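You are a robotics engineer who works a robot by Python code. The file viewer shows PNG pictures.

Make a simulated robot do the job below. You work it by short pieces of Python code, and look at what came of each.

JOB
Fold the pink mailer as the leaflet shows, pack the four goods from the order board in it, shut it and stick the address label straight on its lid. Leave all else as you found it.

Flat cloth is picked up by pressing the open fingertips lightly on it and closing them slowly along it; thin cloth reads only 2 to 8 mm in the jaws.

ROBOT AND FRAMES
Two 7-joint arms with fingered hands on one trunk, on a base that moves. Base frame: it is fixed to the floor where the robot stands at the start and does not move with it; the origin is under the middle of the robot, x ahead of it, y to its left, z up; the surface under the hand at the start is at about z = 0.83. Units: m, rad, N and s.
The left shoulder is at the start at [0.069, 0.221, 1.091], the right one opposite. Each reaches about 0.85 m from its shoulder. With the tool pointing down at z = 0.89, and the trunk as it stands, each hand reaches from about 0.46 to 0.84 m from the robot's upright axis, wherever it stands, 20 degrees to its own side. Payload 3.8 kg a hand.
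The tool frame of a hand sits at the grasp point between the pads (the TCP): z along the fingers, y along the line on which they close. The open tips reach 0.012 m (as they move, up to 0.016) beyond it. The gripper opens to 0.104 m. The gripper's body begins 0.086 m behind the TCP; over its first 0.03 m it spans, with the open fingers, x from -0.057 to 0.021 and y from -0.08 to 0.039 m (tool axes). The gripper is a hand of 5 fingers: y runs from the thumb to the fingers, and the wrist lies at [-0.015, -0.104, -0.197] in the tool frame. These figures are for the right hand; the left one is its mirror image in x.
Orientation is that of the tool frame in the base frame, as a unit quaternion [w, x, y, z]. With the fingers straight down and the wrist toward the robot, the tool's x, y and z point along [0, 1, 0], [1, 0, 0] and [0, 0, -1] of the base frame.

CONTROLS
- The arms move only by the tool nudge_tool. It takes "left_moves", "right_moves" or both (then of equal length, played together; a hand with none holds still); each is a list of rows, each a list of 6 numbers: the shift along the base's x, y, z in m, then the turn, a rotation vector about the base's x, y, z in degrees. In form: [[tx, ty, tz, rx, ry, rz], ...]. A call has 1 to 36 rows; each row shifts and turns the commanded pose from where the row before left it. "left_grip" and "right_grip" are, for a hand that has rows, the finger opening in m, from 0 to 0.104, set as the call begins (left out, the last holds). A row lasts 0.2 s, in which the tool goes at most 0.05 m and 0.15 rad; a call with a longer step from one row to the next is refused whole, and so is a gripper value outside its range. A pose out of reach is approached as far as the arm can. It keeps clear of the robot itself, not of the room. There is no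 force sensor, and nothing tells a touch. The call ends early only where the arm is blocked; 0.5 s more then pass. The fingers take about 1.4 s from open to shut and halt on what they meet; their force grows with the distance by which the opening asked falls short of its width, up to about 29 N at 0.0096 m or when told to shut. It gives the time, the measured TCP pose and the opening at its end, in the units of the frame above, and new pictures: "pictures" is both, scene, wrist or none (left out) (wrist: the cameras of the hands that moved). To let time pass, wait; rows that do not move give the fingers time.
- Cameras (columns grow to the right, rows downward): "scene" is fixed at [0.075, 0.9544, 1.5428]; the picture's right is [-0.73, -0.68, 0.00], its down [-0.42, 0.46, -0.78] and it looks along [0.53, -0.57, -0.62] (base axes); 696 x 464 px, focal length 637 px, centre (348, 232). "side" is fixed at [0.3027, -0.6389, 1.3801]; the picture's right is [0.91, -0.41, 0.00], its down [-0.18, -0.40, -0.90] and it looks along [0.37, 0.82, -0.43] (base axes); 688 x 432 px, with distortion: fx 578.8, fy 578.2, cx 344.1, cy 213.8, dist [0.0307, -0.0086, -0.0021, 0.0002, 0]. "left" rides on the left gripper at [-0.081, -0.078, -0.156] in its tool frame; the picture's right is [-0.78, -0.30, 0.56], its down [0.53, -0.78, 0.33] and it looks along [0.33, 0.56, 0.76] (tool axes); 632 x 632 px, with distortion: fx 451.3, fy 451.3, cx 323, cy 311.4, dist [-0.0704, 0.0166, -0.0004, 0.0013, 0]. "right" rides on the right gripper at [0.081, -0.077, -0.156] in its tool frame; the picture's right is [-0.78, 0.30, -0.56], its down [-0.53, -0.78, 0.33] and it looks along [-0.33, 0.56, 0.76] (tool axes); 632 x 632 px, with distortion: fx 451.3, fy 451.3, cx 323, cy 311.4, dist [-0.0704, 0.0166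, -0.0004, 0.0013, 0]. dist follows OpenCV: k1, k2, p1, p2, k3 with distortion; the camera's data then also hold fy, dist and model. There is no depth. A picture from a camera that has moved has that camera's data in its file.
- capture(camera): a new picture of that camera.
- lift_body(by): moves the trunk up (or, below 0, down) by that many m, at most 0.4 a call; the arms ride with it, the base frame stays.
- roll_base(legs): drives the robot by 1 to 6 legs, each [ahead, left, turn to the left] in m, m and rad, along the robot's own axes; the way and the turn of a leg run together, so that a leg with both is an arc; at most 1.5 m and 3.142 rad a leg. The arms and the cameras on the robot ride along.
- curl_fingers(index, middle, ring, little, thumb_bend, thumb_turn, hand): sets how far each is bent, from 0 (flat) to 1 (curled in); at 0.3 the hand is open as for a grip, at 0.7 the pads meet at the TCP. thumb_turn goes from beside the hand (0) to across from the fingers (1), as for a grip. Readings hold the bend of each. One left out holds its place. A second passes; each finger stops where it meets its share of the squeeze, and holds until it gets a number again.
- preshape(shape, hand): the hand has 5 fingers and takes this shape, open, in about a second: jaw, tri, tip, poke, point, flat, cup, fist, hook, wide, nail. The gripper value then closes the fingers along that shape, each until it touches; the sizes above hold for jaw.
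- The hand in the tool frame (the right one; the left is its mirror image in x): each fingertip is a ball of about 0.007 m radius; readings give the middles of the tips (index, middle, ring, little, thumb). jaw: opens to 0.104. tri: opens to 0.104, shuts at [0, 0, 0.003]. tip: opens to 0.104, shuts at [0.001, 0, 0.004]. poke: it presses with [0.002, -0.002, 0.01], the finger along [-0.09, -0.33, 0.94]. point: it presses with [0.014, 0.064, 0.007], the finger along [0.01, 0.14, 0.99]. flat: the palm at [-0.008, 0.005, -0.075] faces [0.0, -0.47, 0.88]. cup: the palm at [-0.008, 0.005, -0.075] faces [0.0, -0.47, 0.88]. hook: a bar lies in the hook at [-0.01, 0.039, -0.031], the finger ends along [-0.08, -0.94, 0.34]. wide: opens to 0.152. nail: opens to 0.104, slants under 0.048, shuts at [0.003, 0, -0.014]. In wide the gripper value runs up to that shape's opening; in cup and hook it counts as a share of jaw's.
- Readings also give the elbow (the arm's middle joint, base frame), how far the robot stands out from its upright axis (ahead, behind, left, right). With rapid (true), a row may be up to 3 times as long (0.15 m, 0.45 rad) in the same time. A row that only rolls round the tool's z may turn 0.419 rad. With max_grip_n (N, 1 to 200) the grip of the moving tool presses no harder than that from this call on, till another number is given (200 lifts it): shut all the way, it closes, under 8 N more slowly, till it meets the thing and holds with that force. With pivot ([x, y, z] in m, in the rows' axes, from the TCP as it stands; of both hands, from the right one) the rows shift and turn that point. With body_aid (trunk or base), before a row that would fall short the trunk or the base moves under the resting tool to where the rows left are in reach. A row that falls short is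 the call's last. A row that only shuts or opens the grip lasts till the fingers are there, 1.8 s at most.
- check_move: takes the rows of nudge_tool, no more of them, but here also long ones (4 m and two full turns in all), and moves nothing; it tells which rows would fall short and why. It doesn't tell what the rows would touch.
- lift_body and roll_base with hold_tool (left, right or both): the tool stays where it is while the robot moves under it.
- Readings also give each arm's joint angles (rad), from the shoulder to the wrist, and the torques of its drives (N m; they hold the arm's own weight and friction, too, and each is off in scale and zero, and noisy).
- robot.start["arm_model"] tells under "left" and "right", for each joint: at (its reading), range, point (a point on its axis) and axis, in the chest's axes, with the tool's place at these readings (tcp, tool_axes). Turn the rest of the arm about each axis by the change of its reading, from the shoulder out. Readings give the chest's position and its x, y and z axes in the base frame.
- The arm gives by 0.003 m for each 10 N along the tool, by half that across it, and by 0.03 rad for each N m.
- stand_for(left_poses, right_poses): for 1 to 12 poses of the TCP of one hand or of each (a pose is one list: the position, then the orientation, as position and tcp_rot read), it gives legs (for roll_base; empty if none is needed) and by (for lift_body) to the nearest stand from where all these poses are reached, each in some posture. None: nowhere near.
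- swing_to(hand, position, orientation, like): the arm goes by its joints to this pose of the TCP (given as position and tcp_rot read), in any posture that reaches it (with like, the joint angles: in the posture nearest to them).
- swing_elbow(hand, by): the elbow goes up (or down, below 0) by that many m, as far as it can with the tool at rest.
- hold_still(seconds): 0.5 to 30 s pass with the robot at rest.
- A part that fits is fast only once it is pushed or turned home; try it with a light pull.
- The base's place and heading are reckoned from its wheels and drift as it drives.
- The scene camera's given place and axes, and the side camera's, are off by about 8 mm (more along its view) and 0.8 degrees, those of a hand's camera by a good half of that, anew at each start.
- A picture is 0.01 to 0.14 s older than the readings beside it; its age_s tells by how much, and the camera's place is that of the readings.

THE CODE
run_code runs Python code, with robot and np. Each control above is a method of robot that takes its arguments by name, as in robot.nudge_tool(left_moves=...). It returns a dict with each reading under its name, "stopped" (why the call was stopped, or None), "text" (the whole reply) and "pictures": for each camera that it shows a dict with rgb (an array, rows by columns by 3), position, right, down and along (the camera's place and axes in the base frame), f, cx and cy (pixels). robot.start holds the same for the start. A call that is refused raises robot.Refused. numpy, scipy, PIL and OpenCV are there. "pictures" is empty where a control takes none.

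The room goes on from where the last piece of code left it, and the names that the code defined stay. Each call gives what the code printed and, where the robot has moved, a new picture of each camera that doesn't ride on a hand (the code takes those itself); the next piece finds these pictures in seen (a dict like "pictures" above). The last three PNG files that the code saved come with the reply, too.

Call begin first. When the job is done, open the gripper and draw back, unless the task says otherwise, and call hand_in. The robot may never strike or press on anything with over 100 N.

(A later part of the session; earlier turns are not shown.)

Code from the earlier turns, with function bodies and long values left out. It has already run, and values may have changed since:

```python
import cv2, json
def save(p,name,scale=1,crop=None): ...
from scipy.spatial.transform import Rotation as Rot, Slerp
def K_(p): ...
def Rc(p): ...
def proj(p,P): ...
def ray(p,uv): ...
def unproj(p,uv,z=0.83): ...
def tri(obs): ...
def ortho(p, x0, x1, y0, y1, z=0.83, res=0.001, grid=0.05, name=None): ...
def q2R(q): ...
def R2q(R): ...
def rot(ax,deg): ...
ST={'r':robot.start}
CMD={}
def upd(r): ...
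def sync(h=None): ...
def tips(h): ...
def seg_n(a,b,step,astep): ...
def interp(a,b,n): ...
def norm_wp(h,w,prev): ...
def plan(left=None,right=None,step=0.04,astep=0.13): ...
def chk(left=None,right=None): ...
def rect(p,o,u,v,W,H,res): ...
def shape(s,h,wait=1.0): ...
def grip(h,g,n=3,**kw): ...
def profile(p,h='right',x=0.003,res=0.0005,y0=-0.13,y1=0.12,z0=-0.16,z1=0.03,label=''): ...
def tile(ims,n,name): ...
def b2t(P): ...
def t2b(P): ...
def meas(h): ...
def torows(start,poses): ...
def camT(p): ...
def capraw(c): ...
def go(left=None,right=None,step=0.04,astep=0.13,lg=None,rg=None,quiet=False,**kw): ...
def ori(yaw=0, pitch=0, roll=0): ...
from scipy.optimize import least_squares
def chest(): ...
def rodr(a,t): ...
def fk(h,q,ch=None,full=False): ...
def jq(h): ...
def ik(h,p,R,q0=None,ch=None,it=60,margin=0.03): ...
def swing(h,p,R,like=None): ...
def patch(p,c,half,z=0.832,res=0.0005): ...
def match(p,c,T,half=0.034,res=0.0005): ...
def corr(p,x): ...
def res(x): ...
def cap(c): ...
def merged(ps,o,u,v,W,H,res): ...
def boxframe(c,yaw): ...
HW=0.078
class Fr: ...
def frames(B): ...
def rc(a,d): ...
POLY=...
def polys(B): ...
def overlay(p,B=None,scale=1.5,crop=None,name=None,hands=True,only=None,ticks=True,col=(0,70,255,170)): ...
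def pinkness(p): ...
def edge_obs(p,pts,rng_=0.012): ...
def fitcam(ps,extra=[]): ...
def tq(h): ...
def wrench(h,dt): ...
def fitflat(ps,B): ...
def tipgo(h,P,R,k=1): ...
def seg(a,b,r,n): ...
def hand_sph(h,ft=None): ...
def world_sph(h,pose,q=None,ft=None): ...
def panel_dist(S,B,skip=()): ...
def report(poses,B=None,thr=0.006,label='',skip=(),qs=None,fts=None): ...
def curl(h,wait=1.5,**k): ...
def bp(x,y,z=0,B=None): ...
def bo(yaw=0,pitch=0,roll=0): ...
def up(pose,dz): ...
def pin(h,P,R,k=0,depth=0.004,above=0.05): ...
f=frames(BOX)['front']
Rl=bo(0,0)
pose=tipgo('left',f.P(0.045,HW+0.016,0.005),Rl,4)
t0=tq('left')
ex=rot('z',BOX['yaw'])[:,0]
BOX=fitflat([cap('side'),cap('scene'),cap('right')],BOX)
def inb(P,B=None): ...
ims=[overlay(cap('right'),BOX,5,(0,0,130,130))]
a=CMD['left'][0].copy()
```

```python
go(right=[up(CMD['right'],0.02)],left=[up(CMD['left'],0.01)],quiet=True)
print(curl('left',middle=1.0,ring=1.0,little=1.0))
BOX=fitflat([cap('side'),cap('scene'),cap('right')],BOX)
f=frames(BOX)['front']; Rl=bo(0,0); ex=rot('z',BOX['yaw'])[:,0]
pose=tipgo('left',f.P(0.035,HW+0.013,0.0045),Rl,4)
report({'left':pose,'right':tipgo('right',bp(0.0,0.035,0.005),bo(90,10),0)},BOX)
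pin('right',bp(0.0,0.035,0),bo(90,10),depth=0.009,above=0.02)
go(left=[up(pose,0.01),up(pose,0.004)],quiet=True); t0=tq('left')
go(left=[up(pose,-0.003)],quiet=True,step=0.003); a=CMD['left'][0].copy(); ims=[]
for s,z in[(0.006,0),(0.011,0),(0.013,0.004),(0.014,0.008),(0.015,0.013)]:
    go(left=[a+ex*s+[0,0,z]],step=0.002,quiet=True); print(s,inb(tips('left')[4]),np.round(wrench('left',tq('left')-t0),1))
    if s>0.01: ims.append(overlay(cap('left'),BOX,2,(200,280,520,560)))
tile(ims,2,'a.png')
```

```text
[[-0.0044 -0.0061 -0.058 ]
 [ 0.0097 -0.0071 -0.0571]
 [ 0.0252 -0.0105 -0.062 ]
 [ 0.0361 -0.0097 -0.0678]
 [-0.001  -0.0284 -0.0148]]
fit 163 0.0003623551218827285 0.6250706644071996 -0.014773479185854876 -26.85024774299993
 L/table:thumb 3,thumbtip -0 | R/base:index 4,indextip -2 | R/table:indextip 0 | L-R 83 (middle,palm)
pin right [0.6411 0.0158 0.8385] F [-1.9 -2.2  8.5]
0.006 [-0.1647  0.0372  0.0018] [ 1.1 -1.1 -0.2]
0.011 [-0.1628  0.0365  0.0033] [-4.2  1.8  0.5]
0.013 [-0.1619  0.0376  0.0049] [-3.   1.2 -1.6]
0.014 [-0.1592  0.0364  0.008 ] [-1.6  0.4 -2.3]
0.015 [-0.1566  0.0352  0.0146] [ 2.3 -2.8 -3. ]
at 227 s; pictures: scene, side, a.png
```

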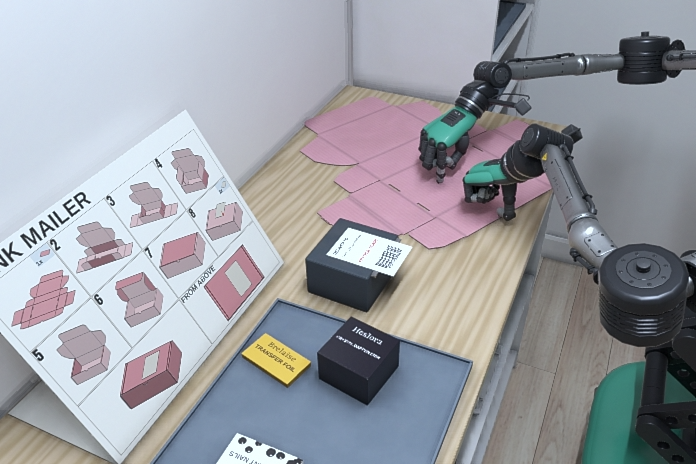

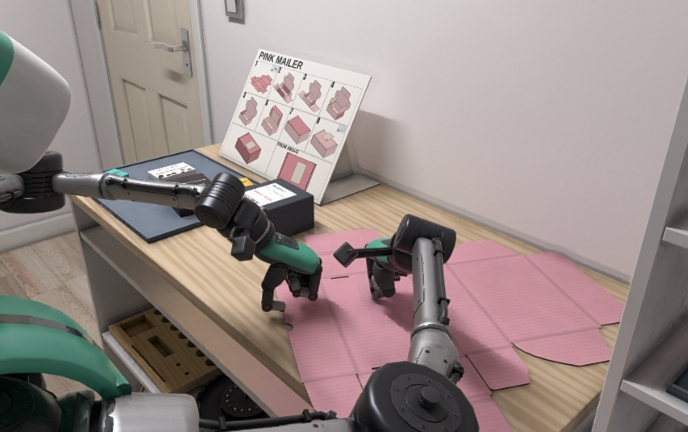

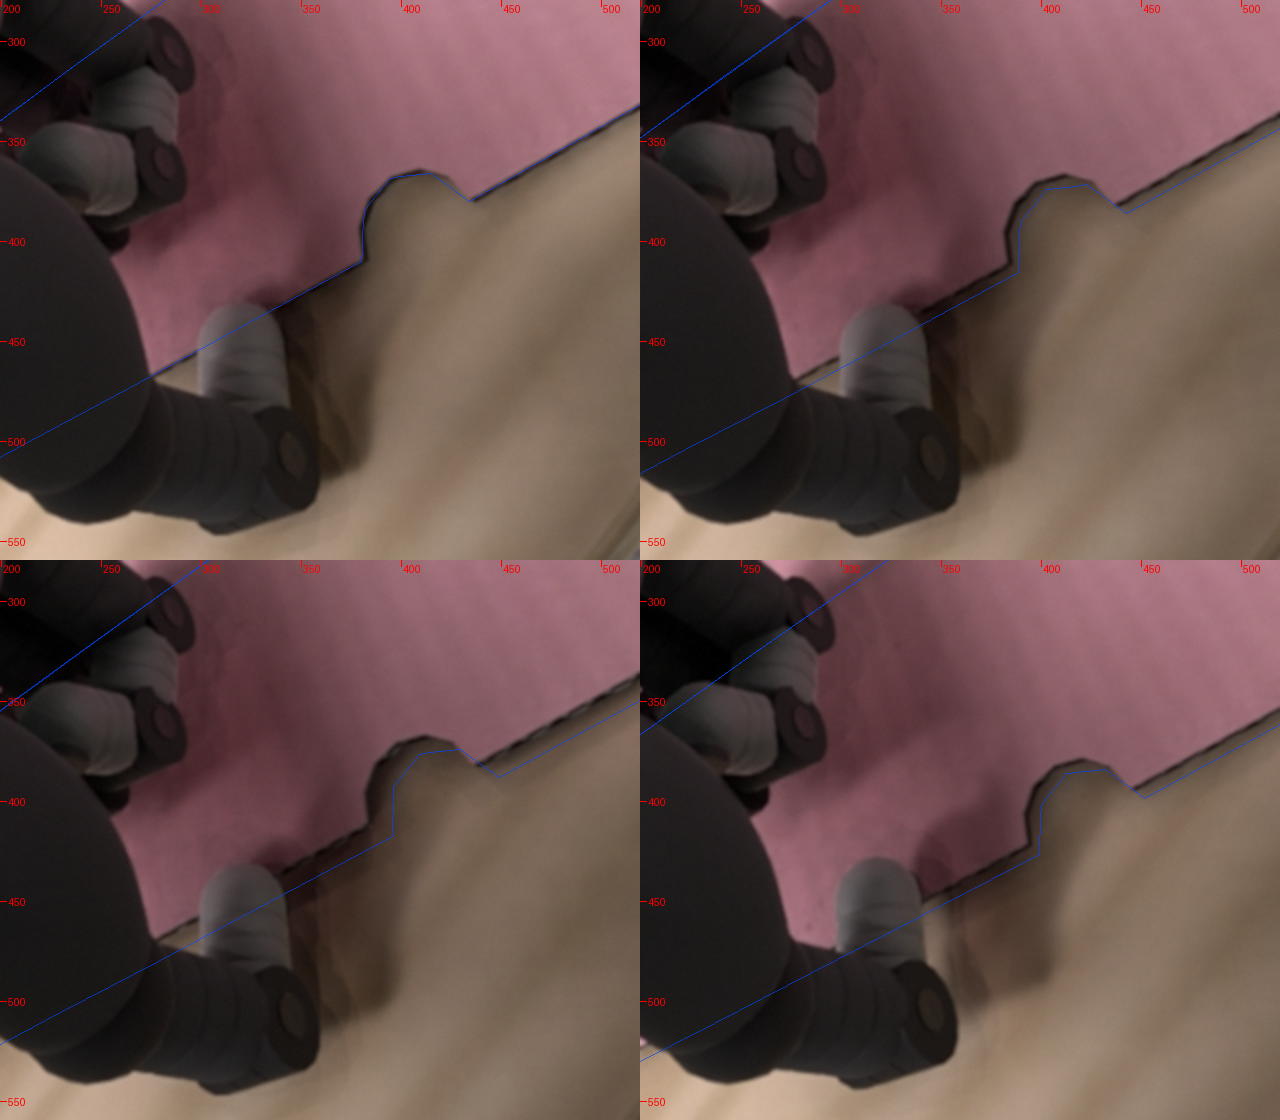

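```python
go(right=[up(CMD['right'],-0.008)],quiet=True,step=0.003)
go(left=[CMD['left'][0]-ex*0.018],quiet=True)
BOX=fitflat([cap('side'),cap('scene'),cap('left')],BOX)
ex=rot('z',BOX['yaw'])[:,0]; Rl=bo(0,0); ftl=np.array(ST['r']['left_fingertips'][4])
def nailpose(key,a,L,th,over,R,ft,dirn,dz=0):
    f=frames(dict(BOX,**{key:th}))[key]; edge=f.P(a,L-over,-0.001)
    c=edge-dirn*0.006+np.array([0,0,0.0055+dz]); return (c-R@ft,R)
go(left=[nailpose('front',0.035,HW,0,-0.006,Rl,ftl,ex,0.004)],quiet=True); t0=tq('left')
go(left=[nailpose('front',0.035,HW,0,-0.006,Rl,ftl,ex,-0.003),nailpose('front',0.035,HW,0,0.007,Rl,ftl,ex,-0.003)],quiet=True,step=0.003)
print(inb(tips('left')[4]),np.round(wrench('left',tq('left')-t0),1)); ims=[]
for th in[5,10,20,32]:
    go(left=[nailpose('front',0.035,HW,th,0.008,Rl,ftl,ex)],step=0.002,quiet=True); print(th,inb(tips('left')[4]),np.round(wrench('left',tq('left')-t0),1))
    ims.append(overlay(cap('left'),dict(BOX,front=th),2,(200,280,520,560)))
tile(ims,2,'a.png')
```

```text
STOPPED: None
right cmd [0.6424 0.0151 0.8283] meas [0.6427 0.0161 0.8423]
fit 176 0.0004244742219510384 0.6284433344776726 -0.01635974939229857 -26.94685810672897
[-0.1622  0.0355  0.0028] [-9.3  6.2  4. ]
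5 [-0.1628  0.0366  0.0067] [-10.2   6.8   0.1]
10 [-0.1623  0.0367  0.0148] [-8.2  4.7 -0.5]
20 [-0.1591  0.0373  0.027 ] [-11.    7.3   0.5]
32 [-0.1525  0.0384  0.0409] [-9.8  6.3  0.5]
at 238 s; pictures: scene, side, a.png
```

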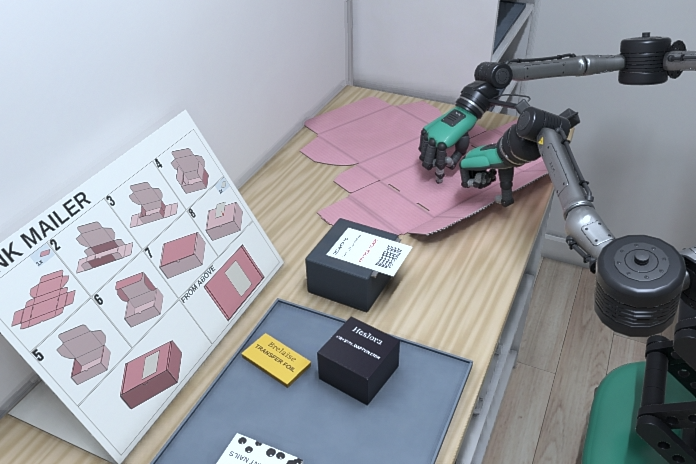

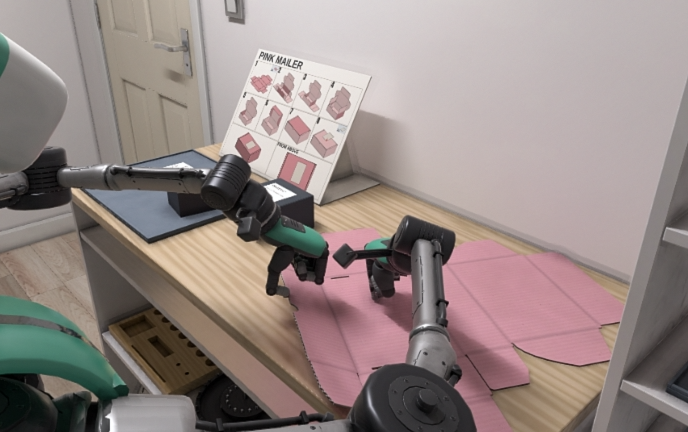

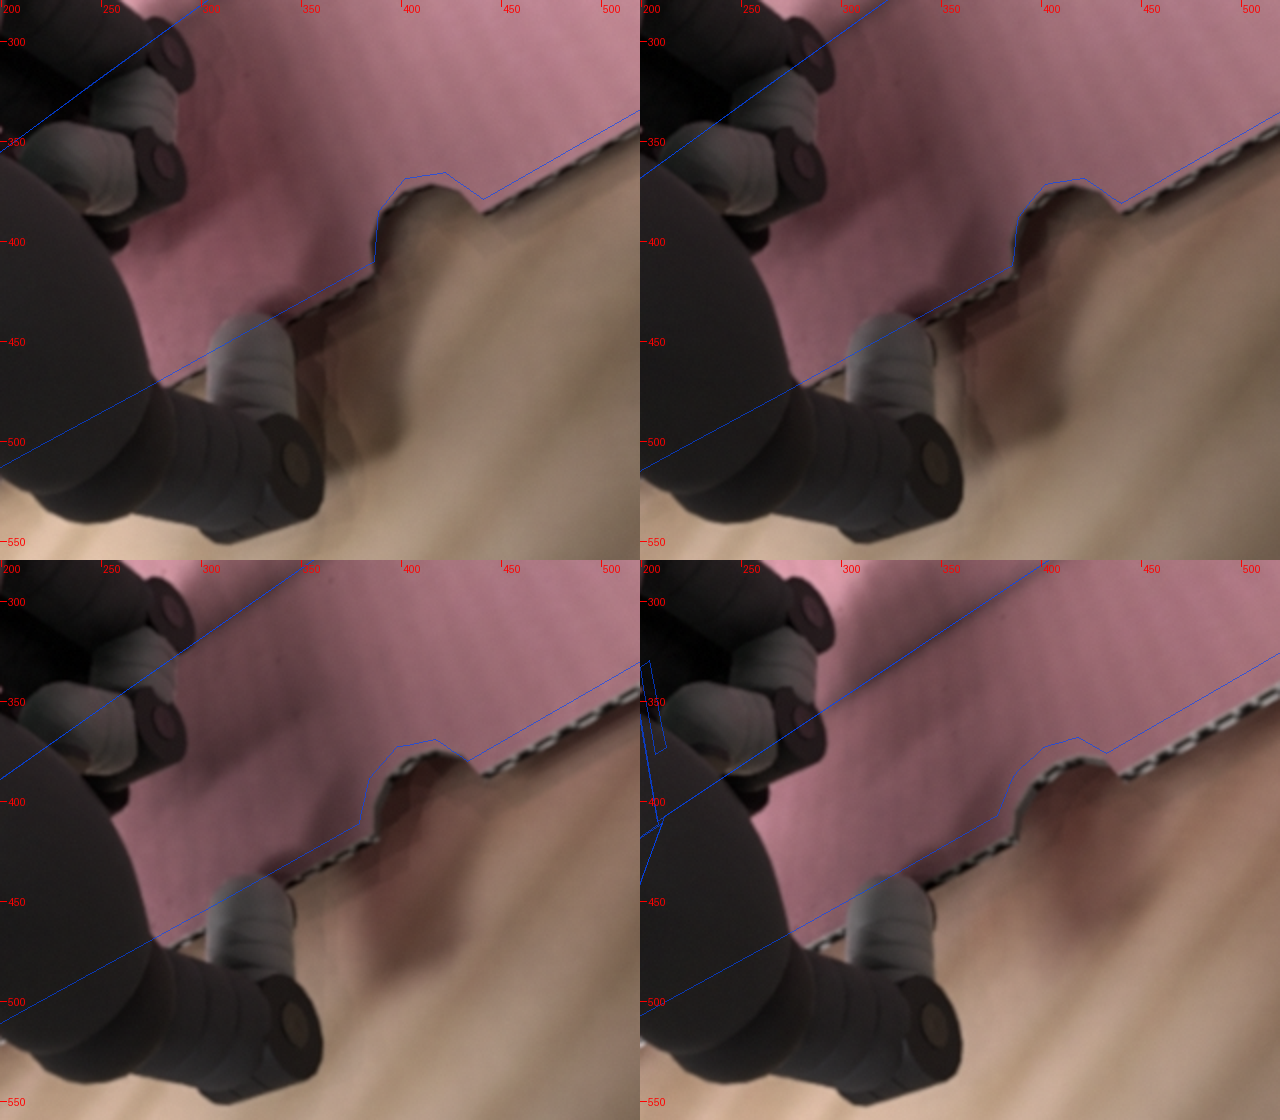

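```python
CMD['right']=(np.array([0.6424,0.0151,0.8283]),CMD['right'][1])
def go(left=None,right=None,step=0.04,astep=0.13,lg=None,rg=None,quiet=True,**kw):
    P=plan(left,right,step,astep); n=len(next(iter(P.values())))
    for s in range(0,n,36):
        a=dict(kw)
        for h in P: a[h+'_moves']=torows(CMD[h],P[h][s:s+36])
        if s==0:
            if lg is not None:a['left_grip']=lg
            if rg is not None:a['right_grip']=rg
        r=upd(robot.nudge_tool(**a))
        for h in P: CMD[h]=P[h][s:s+36][-1]
        extra=[l for l in r['text'].split('\n') if l.split(':')[0] not in robot.start and 'allow a turn' not in l]
        if extra: print('NOTE:',extra)
        if r['stopped'] or any('short' in l for l in extra):
            for h in P:
                print(h,'cmd',CMD[h][0],'meas',meas(h)[0]); sync(h)
            raise RuntimeError('STOPPED: %s'%r['stopped'])
    for h in P:
        p,R=meas(h)
        if not quiet or np.linalg.norm(p-CMD[h][0])>0.005: print(h,'at',p,'err mm',np.round((p-CMD[h][0])*1000,1),'rot err',np.round(np.degrees(Rot.from_matrix(R@CMD[h][1].T).as_rotvec()),1),'gap',r[h+'_finger_gap'])
    return True
def fitpts(B,keys,obs,verbose=True):
    # obs: (picture, panel, (a,d), pixel)
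    def f(x):
        F=frames(dict(B,**dict(zip(keys,x)))); return np.ravel([proj(p,F[k].P(*ad))[0]-uv for p,k,ad,uv in obs])
    s=least_squares(f,[B[k] for k in keys],x_scale=[0.001 if k in'xyz' else 1 for k in keys],loss='soft_l1',f_scale=2)
    if verbose: print({k:round(float(v),4) for k,v in zip(keys,s.x)},'res',np.round(s.fun,1))
    return dict(B,**dict(zip(keys,map(float,s.x))))
for th in[42,50,58]:
    go(left=[nailpose('front',0.035,HW,th,0.007,Rl,ftl,ex)],step=0.004); print(th,inb(tips('left')[4]),np.round(wrench('left',tq('left')-t0),1))
p1=cap('left'); s1=cap('side')
go(left=[CMD['left'][0]-ex*0.012+[0,0,0.008],CMD['left'][0]-ex*0.05+[0,0,0.01]],step=0.01)
upd(robot.hold_still(seconds=1))
p2=cap('left'); s2=cap('side')
tile([overlay(p1,dict(BOX,front=55),1.2),overlay(p2,dict(BOX,front=35),1.2)],2,'a.png')
tile([overlay(s1,dict(BOX,front=55),3,(230,220,450,432)),overlay(s2,dict(BOX,front=35),3,(230,220,450,432))],2,'b.png')
```

```text
42 [-0.1453  0.0368  0.0496] [-10.2   6.8   1.2]
50 [-0.1389  0.0366  0.0586] [-10.1   7.2   1.7]
58 [-0.1287  0.0386  0.0653] [-9.3  6.   1.2]
at 245 s; pictures: scene, side, a.png, b.png
```

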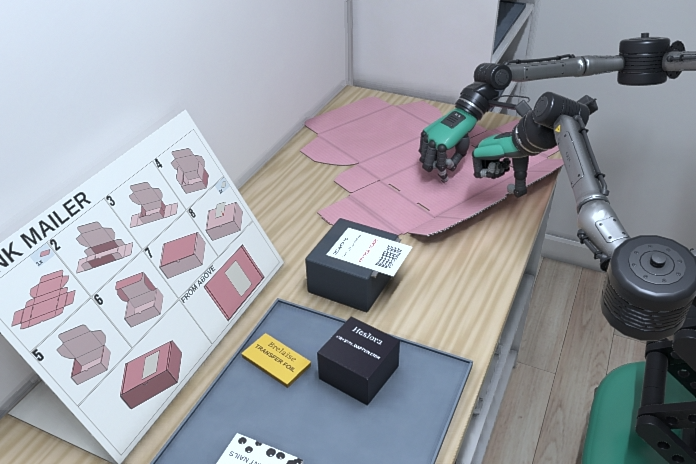

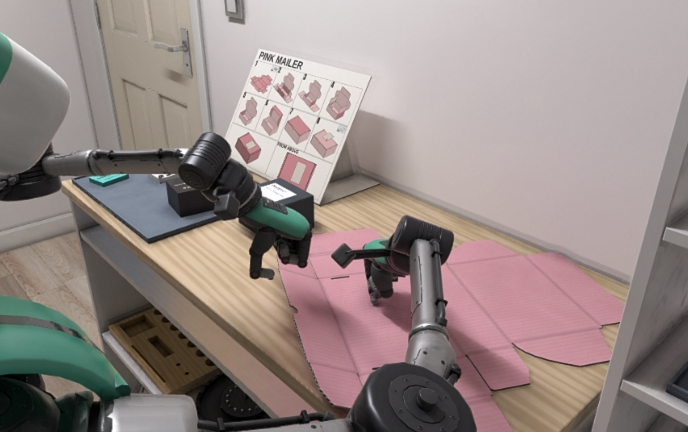

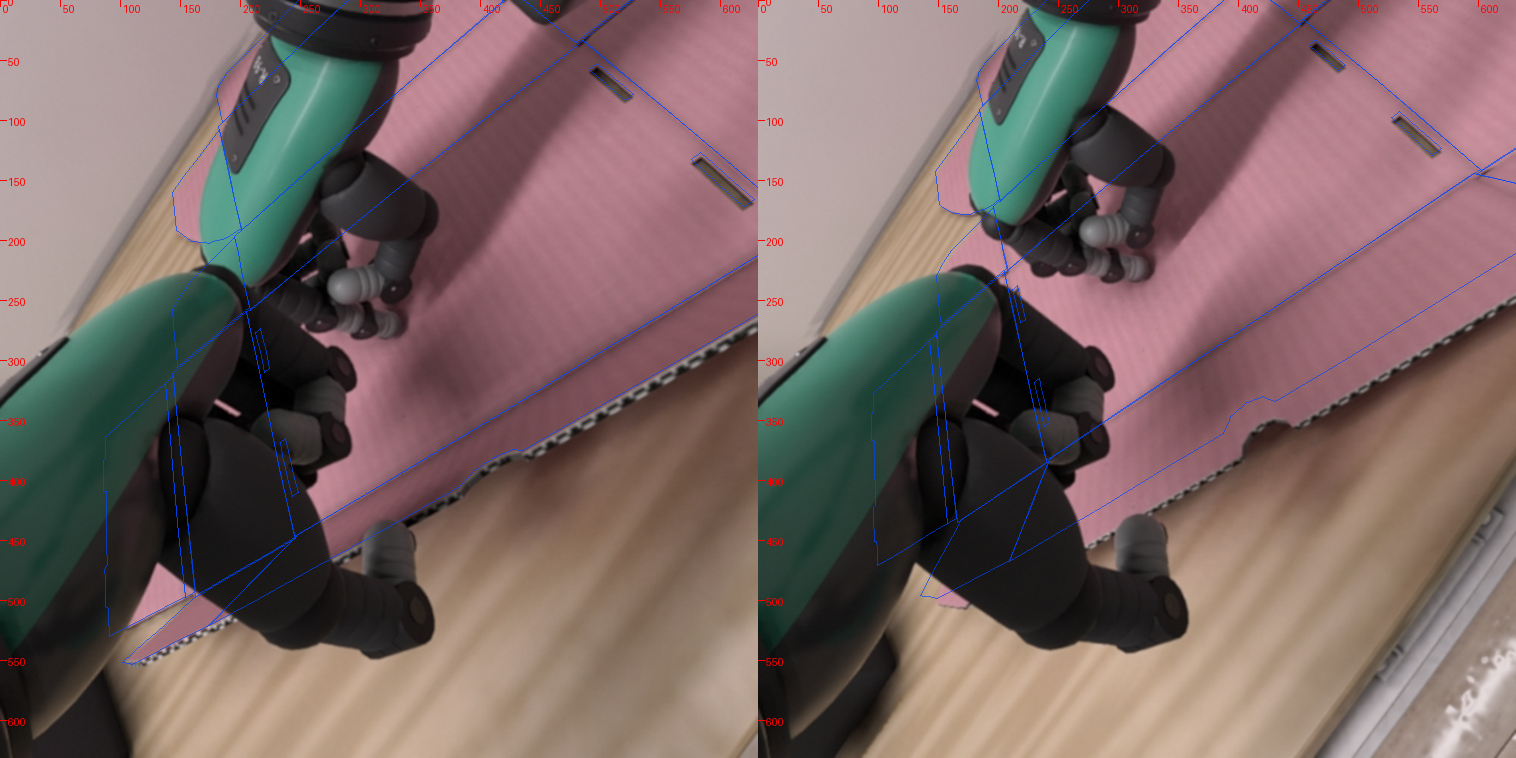

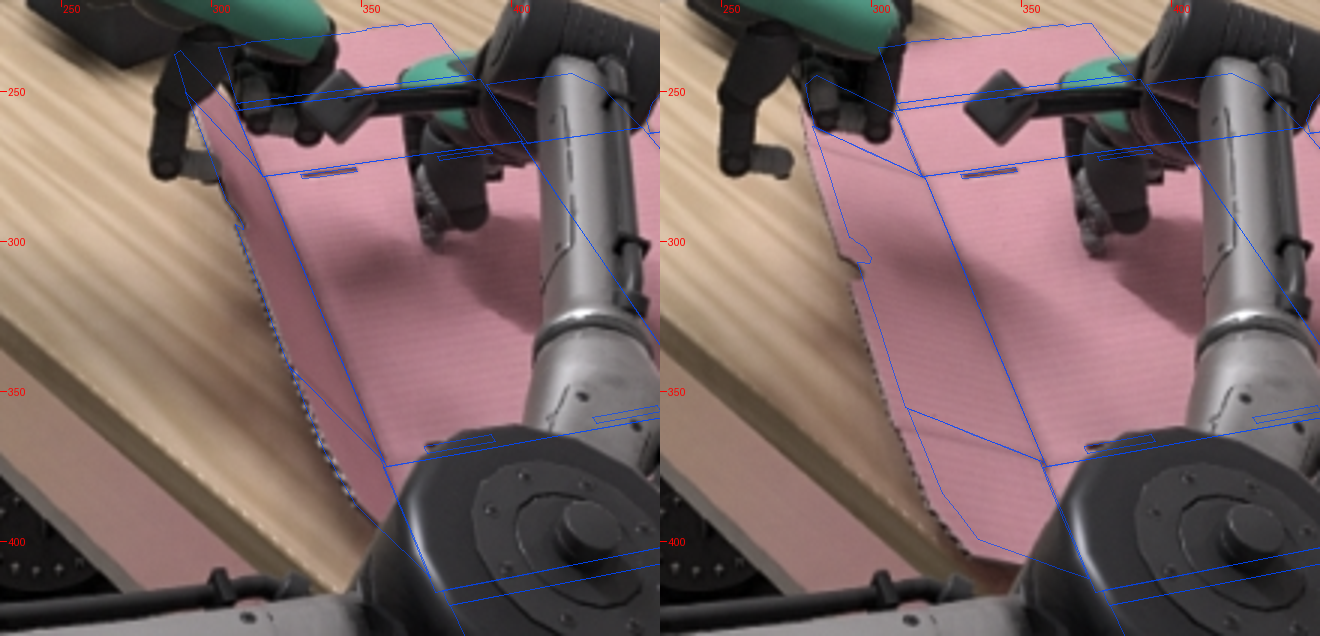

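```python
def snap(*cs):
    out=[]
    sph=np.r_[tuple(world_sph(h,meas(h),jq(h))[0] for h in('left','right'))]
    for c in cs:
        p=cap(c); p['sph']=sph; p['name']=c; out.append(p)
    return out
def grad(p):
    if 'g' not in p:
        im=np.log(cv2.GaussianBlur(p['rgb'].astype(np.float32),(0,0),0.9)+12)
        ch=np.stack([im.mean(2),2.5*(im[...,2]-im[...,1]),1.5*(im[...,0]-im[...,1])],2)
        p['g']=(cv2.Sobel(ch,cv2.CV_32F,1,0)/8,cv2.Sobel(ch,cv2.CV_32F,0,1)/8)
    return p['g']
CH={'front':['efl','efr'],'back':['ebl','ebr','lid'],'lid':['wl','wr','tuck'],'sl':['pl'],'pl':['il'],'sr':['pr'],'pr':['ir']}
def desc(k): return [k]+sum([desc(c) for c in CH.get(k,[])],[])
def inpoly(V,a,b):
    V=np.array(V); x0,y0=V[:,0][:,None],V[:,1][:,None]; x1,y1=np.roll(x0,-1,0),np.roll(y0,-1,0)
    return (((y0>b)!=(y1>b))&(a<(x1-x0)*(b-y0)/(y1-y0+1e-12)+x0)).sum(0)%2==1
def visible(p,P,F):
    o=np.array(p['position']); D=P-o; Ln=np.linalg.norm(D,axis=1); U=D/Ln[:,None]; vis=np.ones(len(P),bool)
    for k,V in POLY.items():
        f=F[k]; den=U@f.n; t=((f.o-o)@f.n)/np.where(np.abs(den)<1e-6,1e-6,den); X=o+U*t[:,None]-f.o
        vis&=~((t>0)&(t<Ln-0.006)&inpoly(V,X@f.a,X@f.d))
    if 'sph' in p:
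        S=p['sph']; S=S[np.linalg.norm(S[:,:3]-o,axis=1)>S[:,3]+0.03]; t=U@(S[:,:3]-o).T; d2=((S[:,:3]-o)**2).sum(1)[None]-t*t
        vis&=~((t>0)&(t<Ln[:,None])&(d2<(S[:,3]+0.002)**2)).any(1)
    return vis
ESAMP={}
for k,V in POLY.items():
    V=np.array(V,float); l=[]
    for a,b in zip(V,np.roll(V,-1,0)):
        n=np.linalg.norm(b-a)
        if n<0.005 or (k!='base' and a[1]==0 and b[1]==0): continue
        for t in (np.arange(max(1,int(n/0.006)))+.5)/max(1,int(n/0.006)): l.append(np.r_[a+(b-a)*t,(b-a)/n])
    ESAMP[k]=np.array(l)
SLS=np.array([[sy*0.1193+e,sx*0.0417+d,0,1] for sx in(1,-1) for sy in(1,-1) for e in(-.0022,.0022) for d in np.linspace(-.014,.014,6)])
ESAMP['base']=np.r_[ESAMP['base'],SLS]
def score(B,ps,panels):
    F=frames(B); P=np.vstack([F[k].o+ESAMP[k][:,:1]*F[k].a+ESAMP[k][:,1:2]*F[k].d for k in panels]); T=np.vstack([ESAMP[k][:,2:3]*F[k].a+ESAMP[k][:,3:4]*F[k].d for k in panels]); tot=0
    for p in ps:
        uv=proj(p,P); t=proj(p,P+T*0.002)-uv; H,W=p['rgb'].shape[:2]
        ok=~np.isnan(uv+t).any(1); ok[ok]=(uv[ok].min(1)>2)&(uv[ok,0]<W-3)&(uv[ok,1]<H-3); ok&=visible(p,P,F)
        if not ok.any(): continue
        uv=uv[ok].astype(np.float32); t=t[ok]; t/=np.linalg.norm(t,axis=1,keepdims=True)+1e-9; gx,gy=grad(p)
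        a=cv2.remap(gx,uv[:,:1],uv[:,1:],cv2.INTER_LINEAR)[:,0]; b=cv2.remap(gy,uv[:,:1],uv[:,1:],cv2.INTER_LINEAR)[:,0]
        g=np.linalg.norm(a*t[:,1:2]-b*t[:,:1],axis=1)-0.7*np.linalg.norm(a*t[:,:1]+b*t[:,1:2],axis=1); tot+=np.minimum(np.maximum(g,0),0.06).sum()
    return tot
def fitang(B,ps,key,lo,hi,panels=None,step=1.0):
    A=np.arange(lo,hi+.01,step); s=np.array([score(dict(B,**{key:a}),ps,panels or desc(key)) for a in A]); i=s.argmax()
    o=[j for j in range(1,len(A)-1) if s[j]>=s[j-1] and s[j]>=s[j+1] and abs(A[j]-A[i])>4]; o=sorted(o,key=lambda j:-s[j])[:1]
    print(key,'=',A[i],'score %.2f'%s[i],'next',[(float(A[j]),round(float(s[j]),2)) for j in o]); return dict(B,**{key:float(A[i])})
def refine(B,ps,keys,panels=None,it=3,w=1.0):
    B=dict(B); panels=panels or list(POLY)
    for k in range(it):
        for key in keys:
            st=(0.001 if key in('x','y','z') else 0.4 if key=='yaw' else 1.2)*w/(1+k*0.6)
            A=B[key]+np.arange(-4,5)*st; s=[score(dict(B,**{key:a}),ps,panels if key in('x','y','z','yaw') else [q for q in desc(key) if q in panels]) for a in A]; B[key]=float(A[int(np.argmax(s))])
    print({k:round(B[k],4) for k in keys}); return B
BOX=fitang(BOX,snap('left','side','scene'),'front',5,60)
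go(right=[up(CMD['right'],0.03)])
Rl=bo(0,8)
def pushpose(key,a,d,th,R,ft,B=None,off=0.0088):
    f=frames(dict(B or BOX,**{key:th}))[key]; return (f.P(a,d,-off)-R@ft,R)
for th in[24,60,95,125,140]:
    report({'left':pushpose('front',0.04,0.066,th,Rl,ftl),'right':tipgo('right',bp(0.03,-0.07,0.005),bo(90,10),0)},dict(BOX,front=th),label=str(th))
pin('right',bp(0.03,-0.07,0),bo(90,10),depth=0.010,above=0.02)
def bend(h,key,a,d,ths,R,ft,step=0.012):
    go(**{h:[pushpose(key,a,d,t,R,ft) for t in ths]},step=step)
go(left=[pushpose('front',0.04,0.095,22,Rl,ftl),pushpose('front',0.04,0.066,21,Rl,ftl)],step=0.015); t0=tq('left')
bend('left','front',0.04,0.066,np.arange(25,96,10),Rl,ftl); print(np.round(wrench('left',tq('left')-t0),1))
ps=snap('left','side','scene'); B1=fitang(BOX,ps,'front',80,110)
bend('left','front',0.04,0.066,[80,65,50,40],Rl,ftl); upd(robot.hold_still(seconds=1))
ps2=snap('left','side','scene'); BOX=fitang(BOX,ps2,'front',30,90)
tile([overlay(ps[0],B1,1.2),overlay(ps2[0],BOX,1.2)],2,'a.png')
```

```text
front = 26.0 score 9.64 next [(14.0, 6.23)]
24 L/front:thumb 2,thumbtip 2 | R/base:index 4,indextip -2 | R/table:index 6,indextip 0 | L-R 122 (index,index)
60 L/front:thumbtip 2 | R/base:index 4,indextip -2 | R/table:index 6,indextip 0 | L-R 106 (index,index)
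95 L/front:thumbtip 1 | R/base:index 4,indextip -2 | R/table:index 6,indextip 0 | L-R 84 (index,index)
125 L/front:thumbtip 1 | R/base:index 4,indextip -2 | R/table:index 6,indextip 0 | L-R 72 (index,index)
140 L/front:thumbtip 1 | R/base:index 4,indextip -2 | R/table:index 6,indextip 0 | L-R 65 (index,middle)
right at [ 0.6272 -0.0914  0.842 ] err mm [1.7 2.8 7.8] rot err [-0.1  0.3  0.2] gap 0.0
pin right [ 0.6255 -0.0912  0.8398] F [ 1.9  0.7 11.4]
left at [0.5987 0.0491 0.8901] err mm [-2.3  4.9 -0.5] rot err [-0.2  0.1 -0.3] gap 0.0349
[-5.8  5.2 -2.1]
front = 90.0 score 8.78 next []
front = 53.0 score 9.05 next [(33.0, 5.24)]
at 257 s; pictures: scene, side, a.png
```

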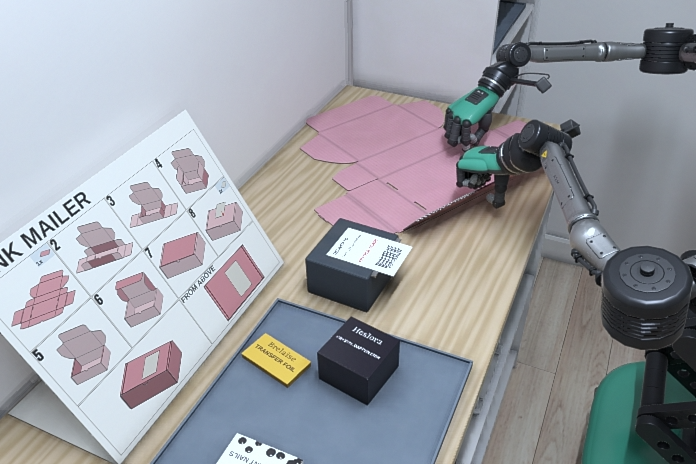

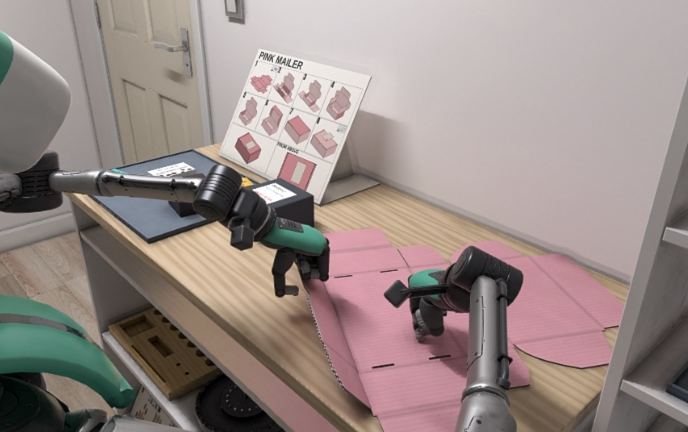

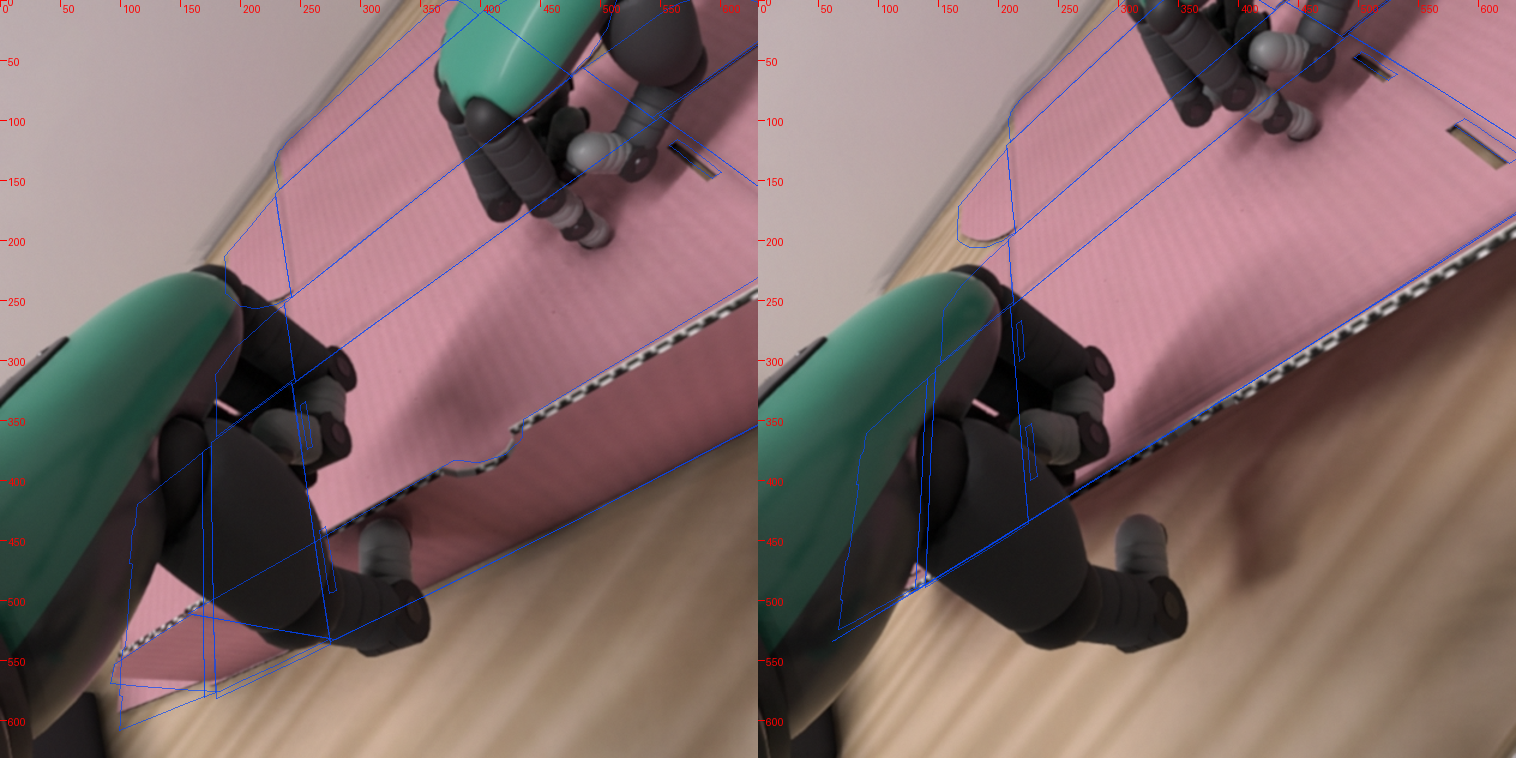

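```python
BOX=refine(BOX,ps2,['x','y','yaw','front'])
go(right=[up(CMD['right'],0.025)])
pin('right',bp(0.03,-0.05,0),bo(90,10),depth=0.015,above=0.015)
report({'left':pushpose('front',0.025,0.066,140,Rl,ftl),'right':meas('right')},dict(BOX,front=140))
t0=tq('left')
bend('left','front',0.025,0.066,list(np.arange(45,126,10))+[132],Rl,ftl); print(np.round(wrench('left',tq('left')-t0),1))
ps=snap('left','side','scene'); B1=fitang(BOX,ps,'front',110,140); B1=refine(B1,ps,['x','y','yaw','front'])
bend('left','front',0.025,0.066,[120,105,90,75,65],Rl,ftl); upd(robot.hold_still(seconds=1))
ps2=snap('left','side','scene'); BOX=fitang(B1,ps2,'front',60,110); BOX=refine(BOX,ps2,['x','y','yaw','front'])
tile([overlay(ps[0],B1,1.2),overlay(ps2[0],BOX,1.2)],2,'a.png')
```

```text
{'x': 0.6291, 'y': -0.0184, 'yaw': -28.1469, 'front': 52.0045}
right at [ 0.6364 -0.0726  0.8433] err mm [ 0.1  4.6 14.3] rot err [ 0.1 -0.   0.3] gap 0.0
pin right [ 0.6342 -0.0721  0.8403] F [ 0.6  0.8 18.3]
 L/front:thumbtip 3 | R/base:index 4,indextip -2 | R/table:indextip 0 | L-R 29 (index,middle)
[-7.8  6.2  1.1]
front = 127.0 score 8.07 next [(111.0, 3.55)]
{'x': 0.6301, 'y': -0.0174, 'yaw': -28.2969, 'front': 129.4}
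front = 81.0 score 9.40 next [(72.0, 8.66)]
{'x': 0.6305, 'y': -0.0159, 'yaw': -28.2969, 'front': 81.0}
at 267 s; pictures: scene, side, a.png
```

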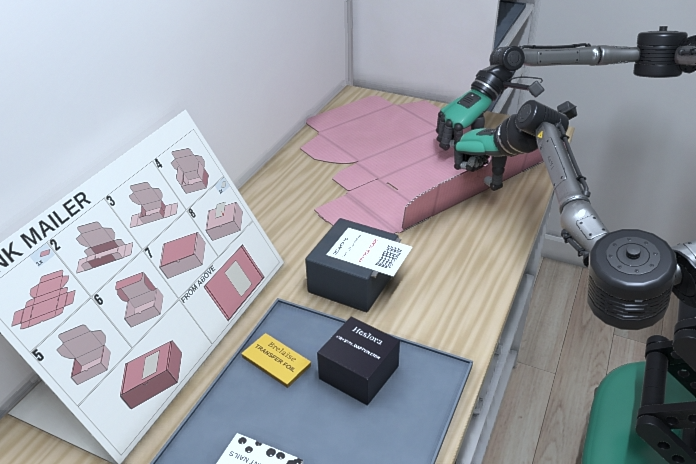

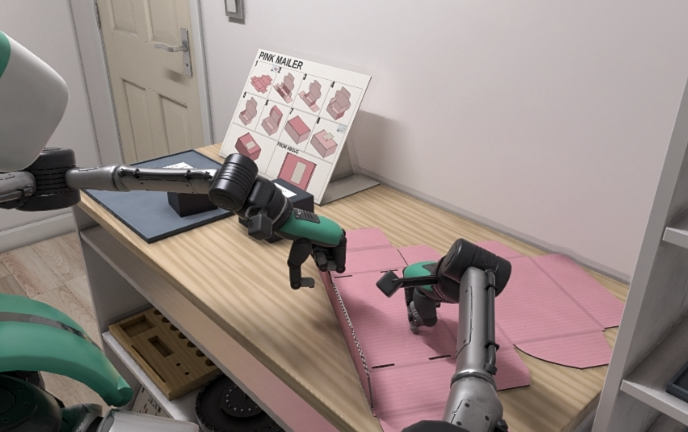

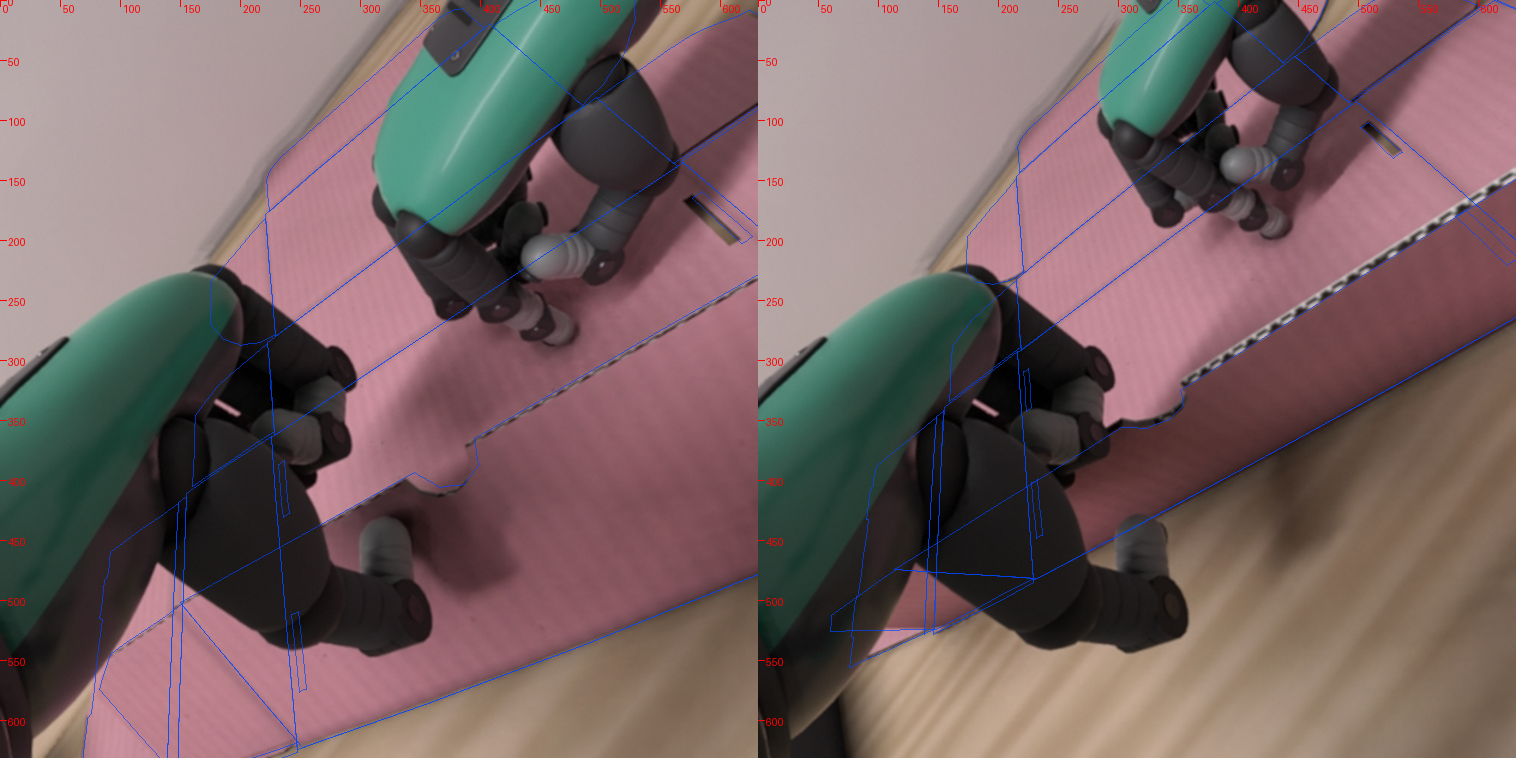

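```python
bend('left','front',0.025,0.066,list(np.arange(75,136,10))+[141,145],Rl,ftl); print(np.round(wrench('left',tq('left')-t0),1))
ps=snap('left','side','scene'); B1=fitang(BOX,ps,'front',125,155)
bend('left','front',0.025,0.066,[130,115,100,85,72],Rl,ftl); upd(robot.hold_still(seconds=1))
go(left=[up(CMD['left'],0.04),([0.50,0.18,1.05],ori(-30,0))],right=[up(CMD['right'],0.10),([0.54,-0.17,1.08],ori(35,0))])
ps2=snap('left','right','side','scene'); BOX=fitang(B1,ps2,'front',70,110); BOX=refine(BOX,ps2,['x','y','yaw','front'])
tile([overlay(ps2[0],BOX,1.2),overlay(ps2[1],BOX,1.2)],2,'a.png')
```

```text
left at [0.6409 0.0113 0.8729] err mm [-2.6  3.2  3.8] rot err [-0.   0.1 -0.3] gap 0.0339
[-8.5  8.   3.7]
front = 143.0 score 5.38 next [(137.0, 5.34)]
front = 95.0 score 20.58 next [(77.0, 10.96)]
{'x': 0.6331, 'y': -0.018, 'yaw': -28.8469, 'front': 94.3455}
at 276 s; pictures: scene, side, a.png
```

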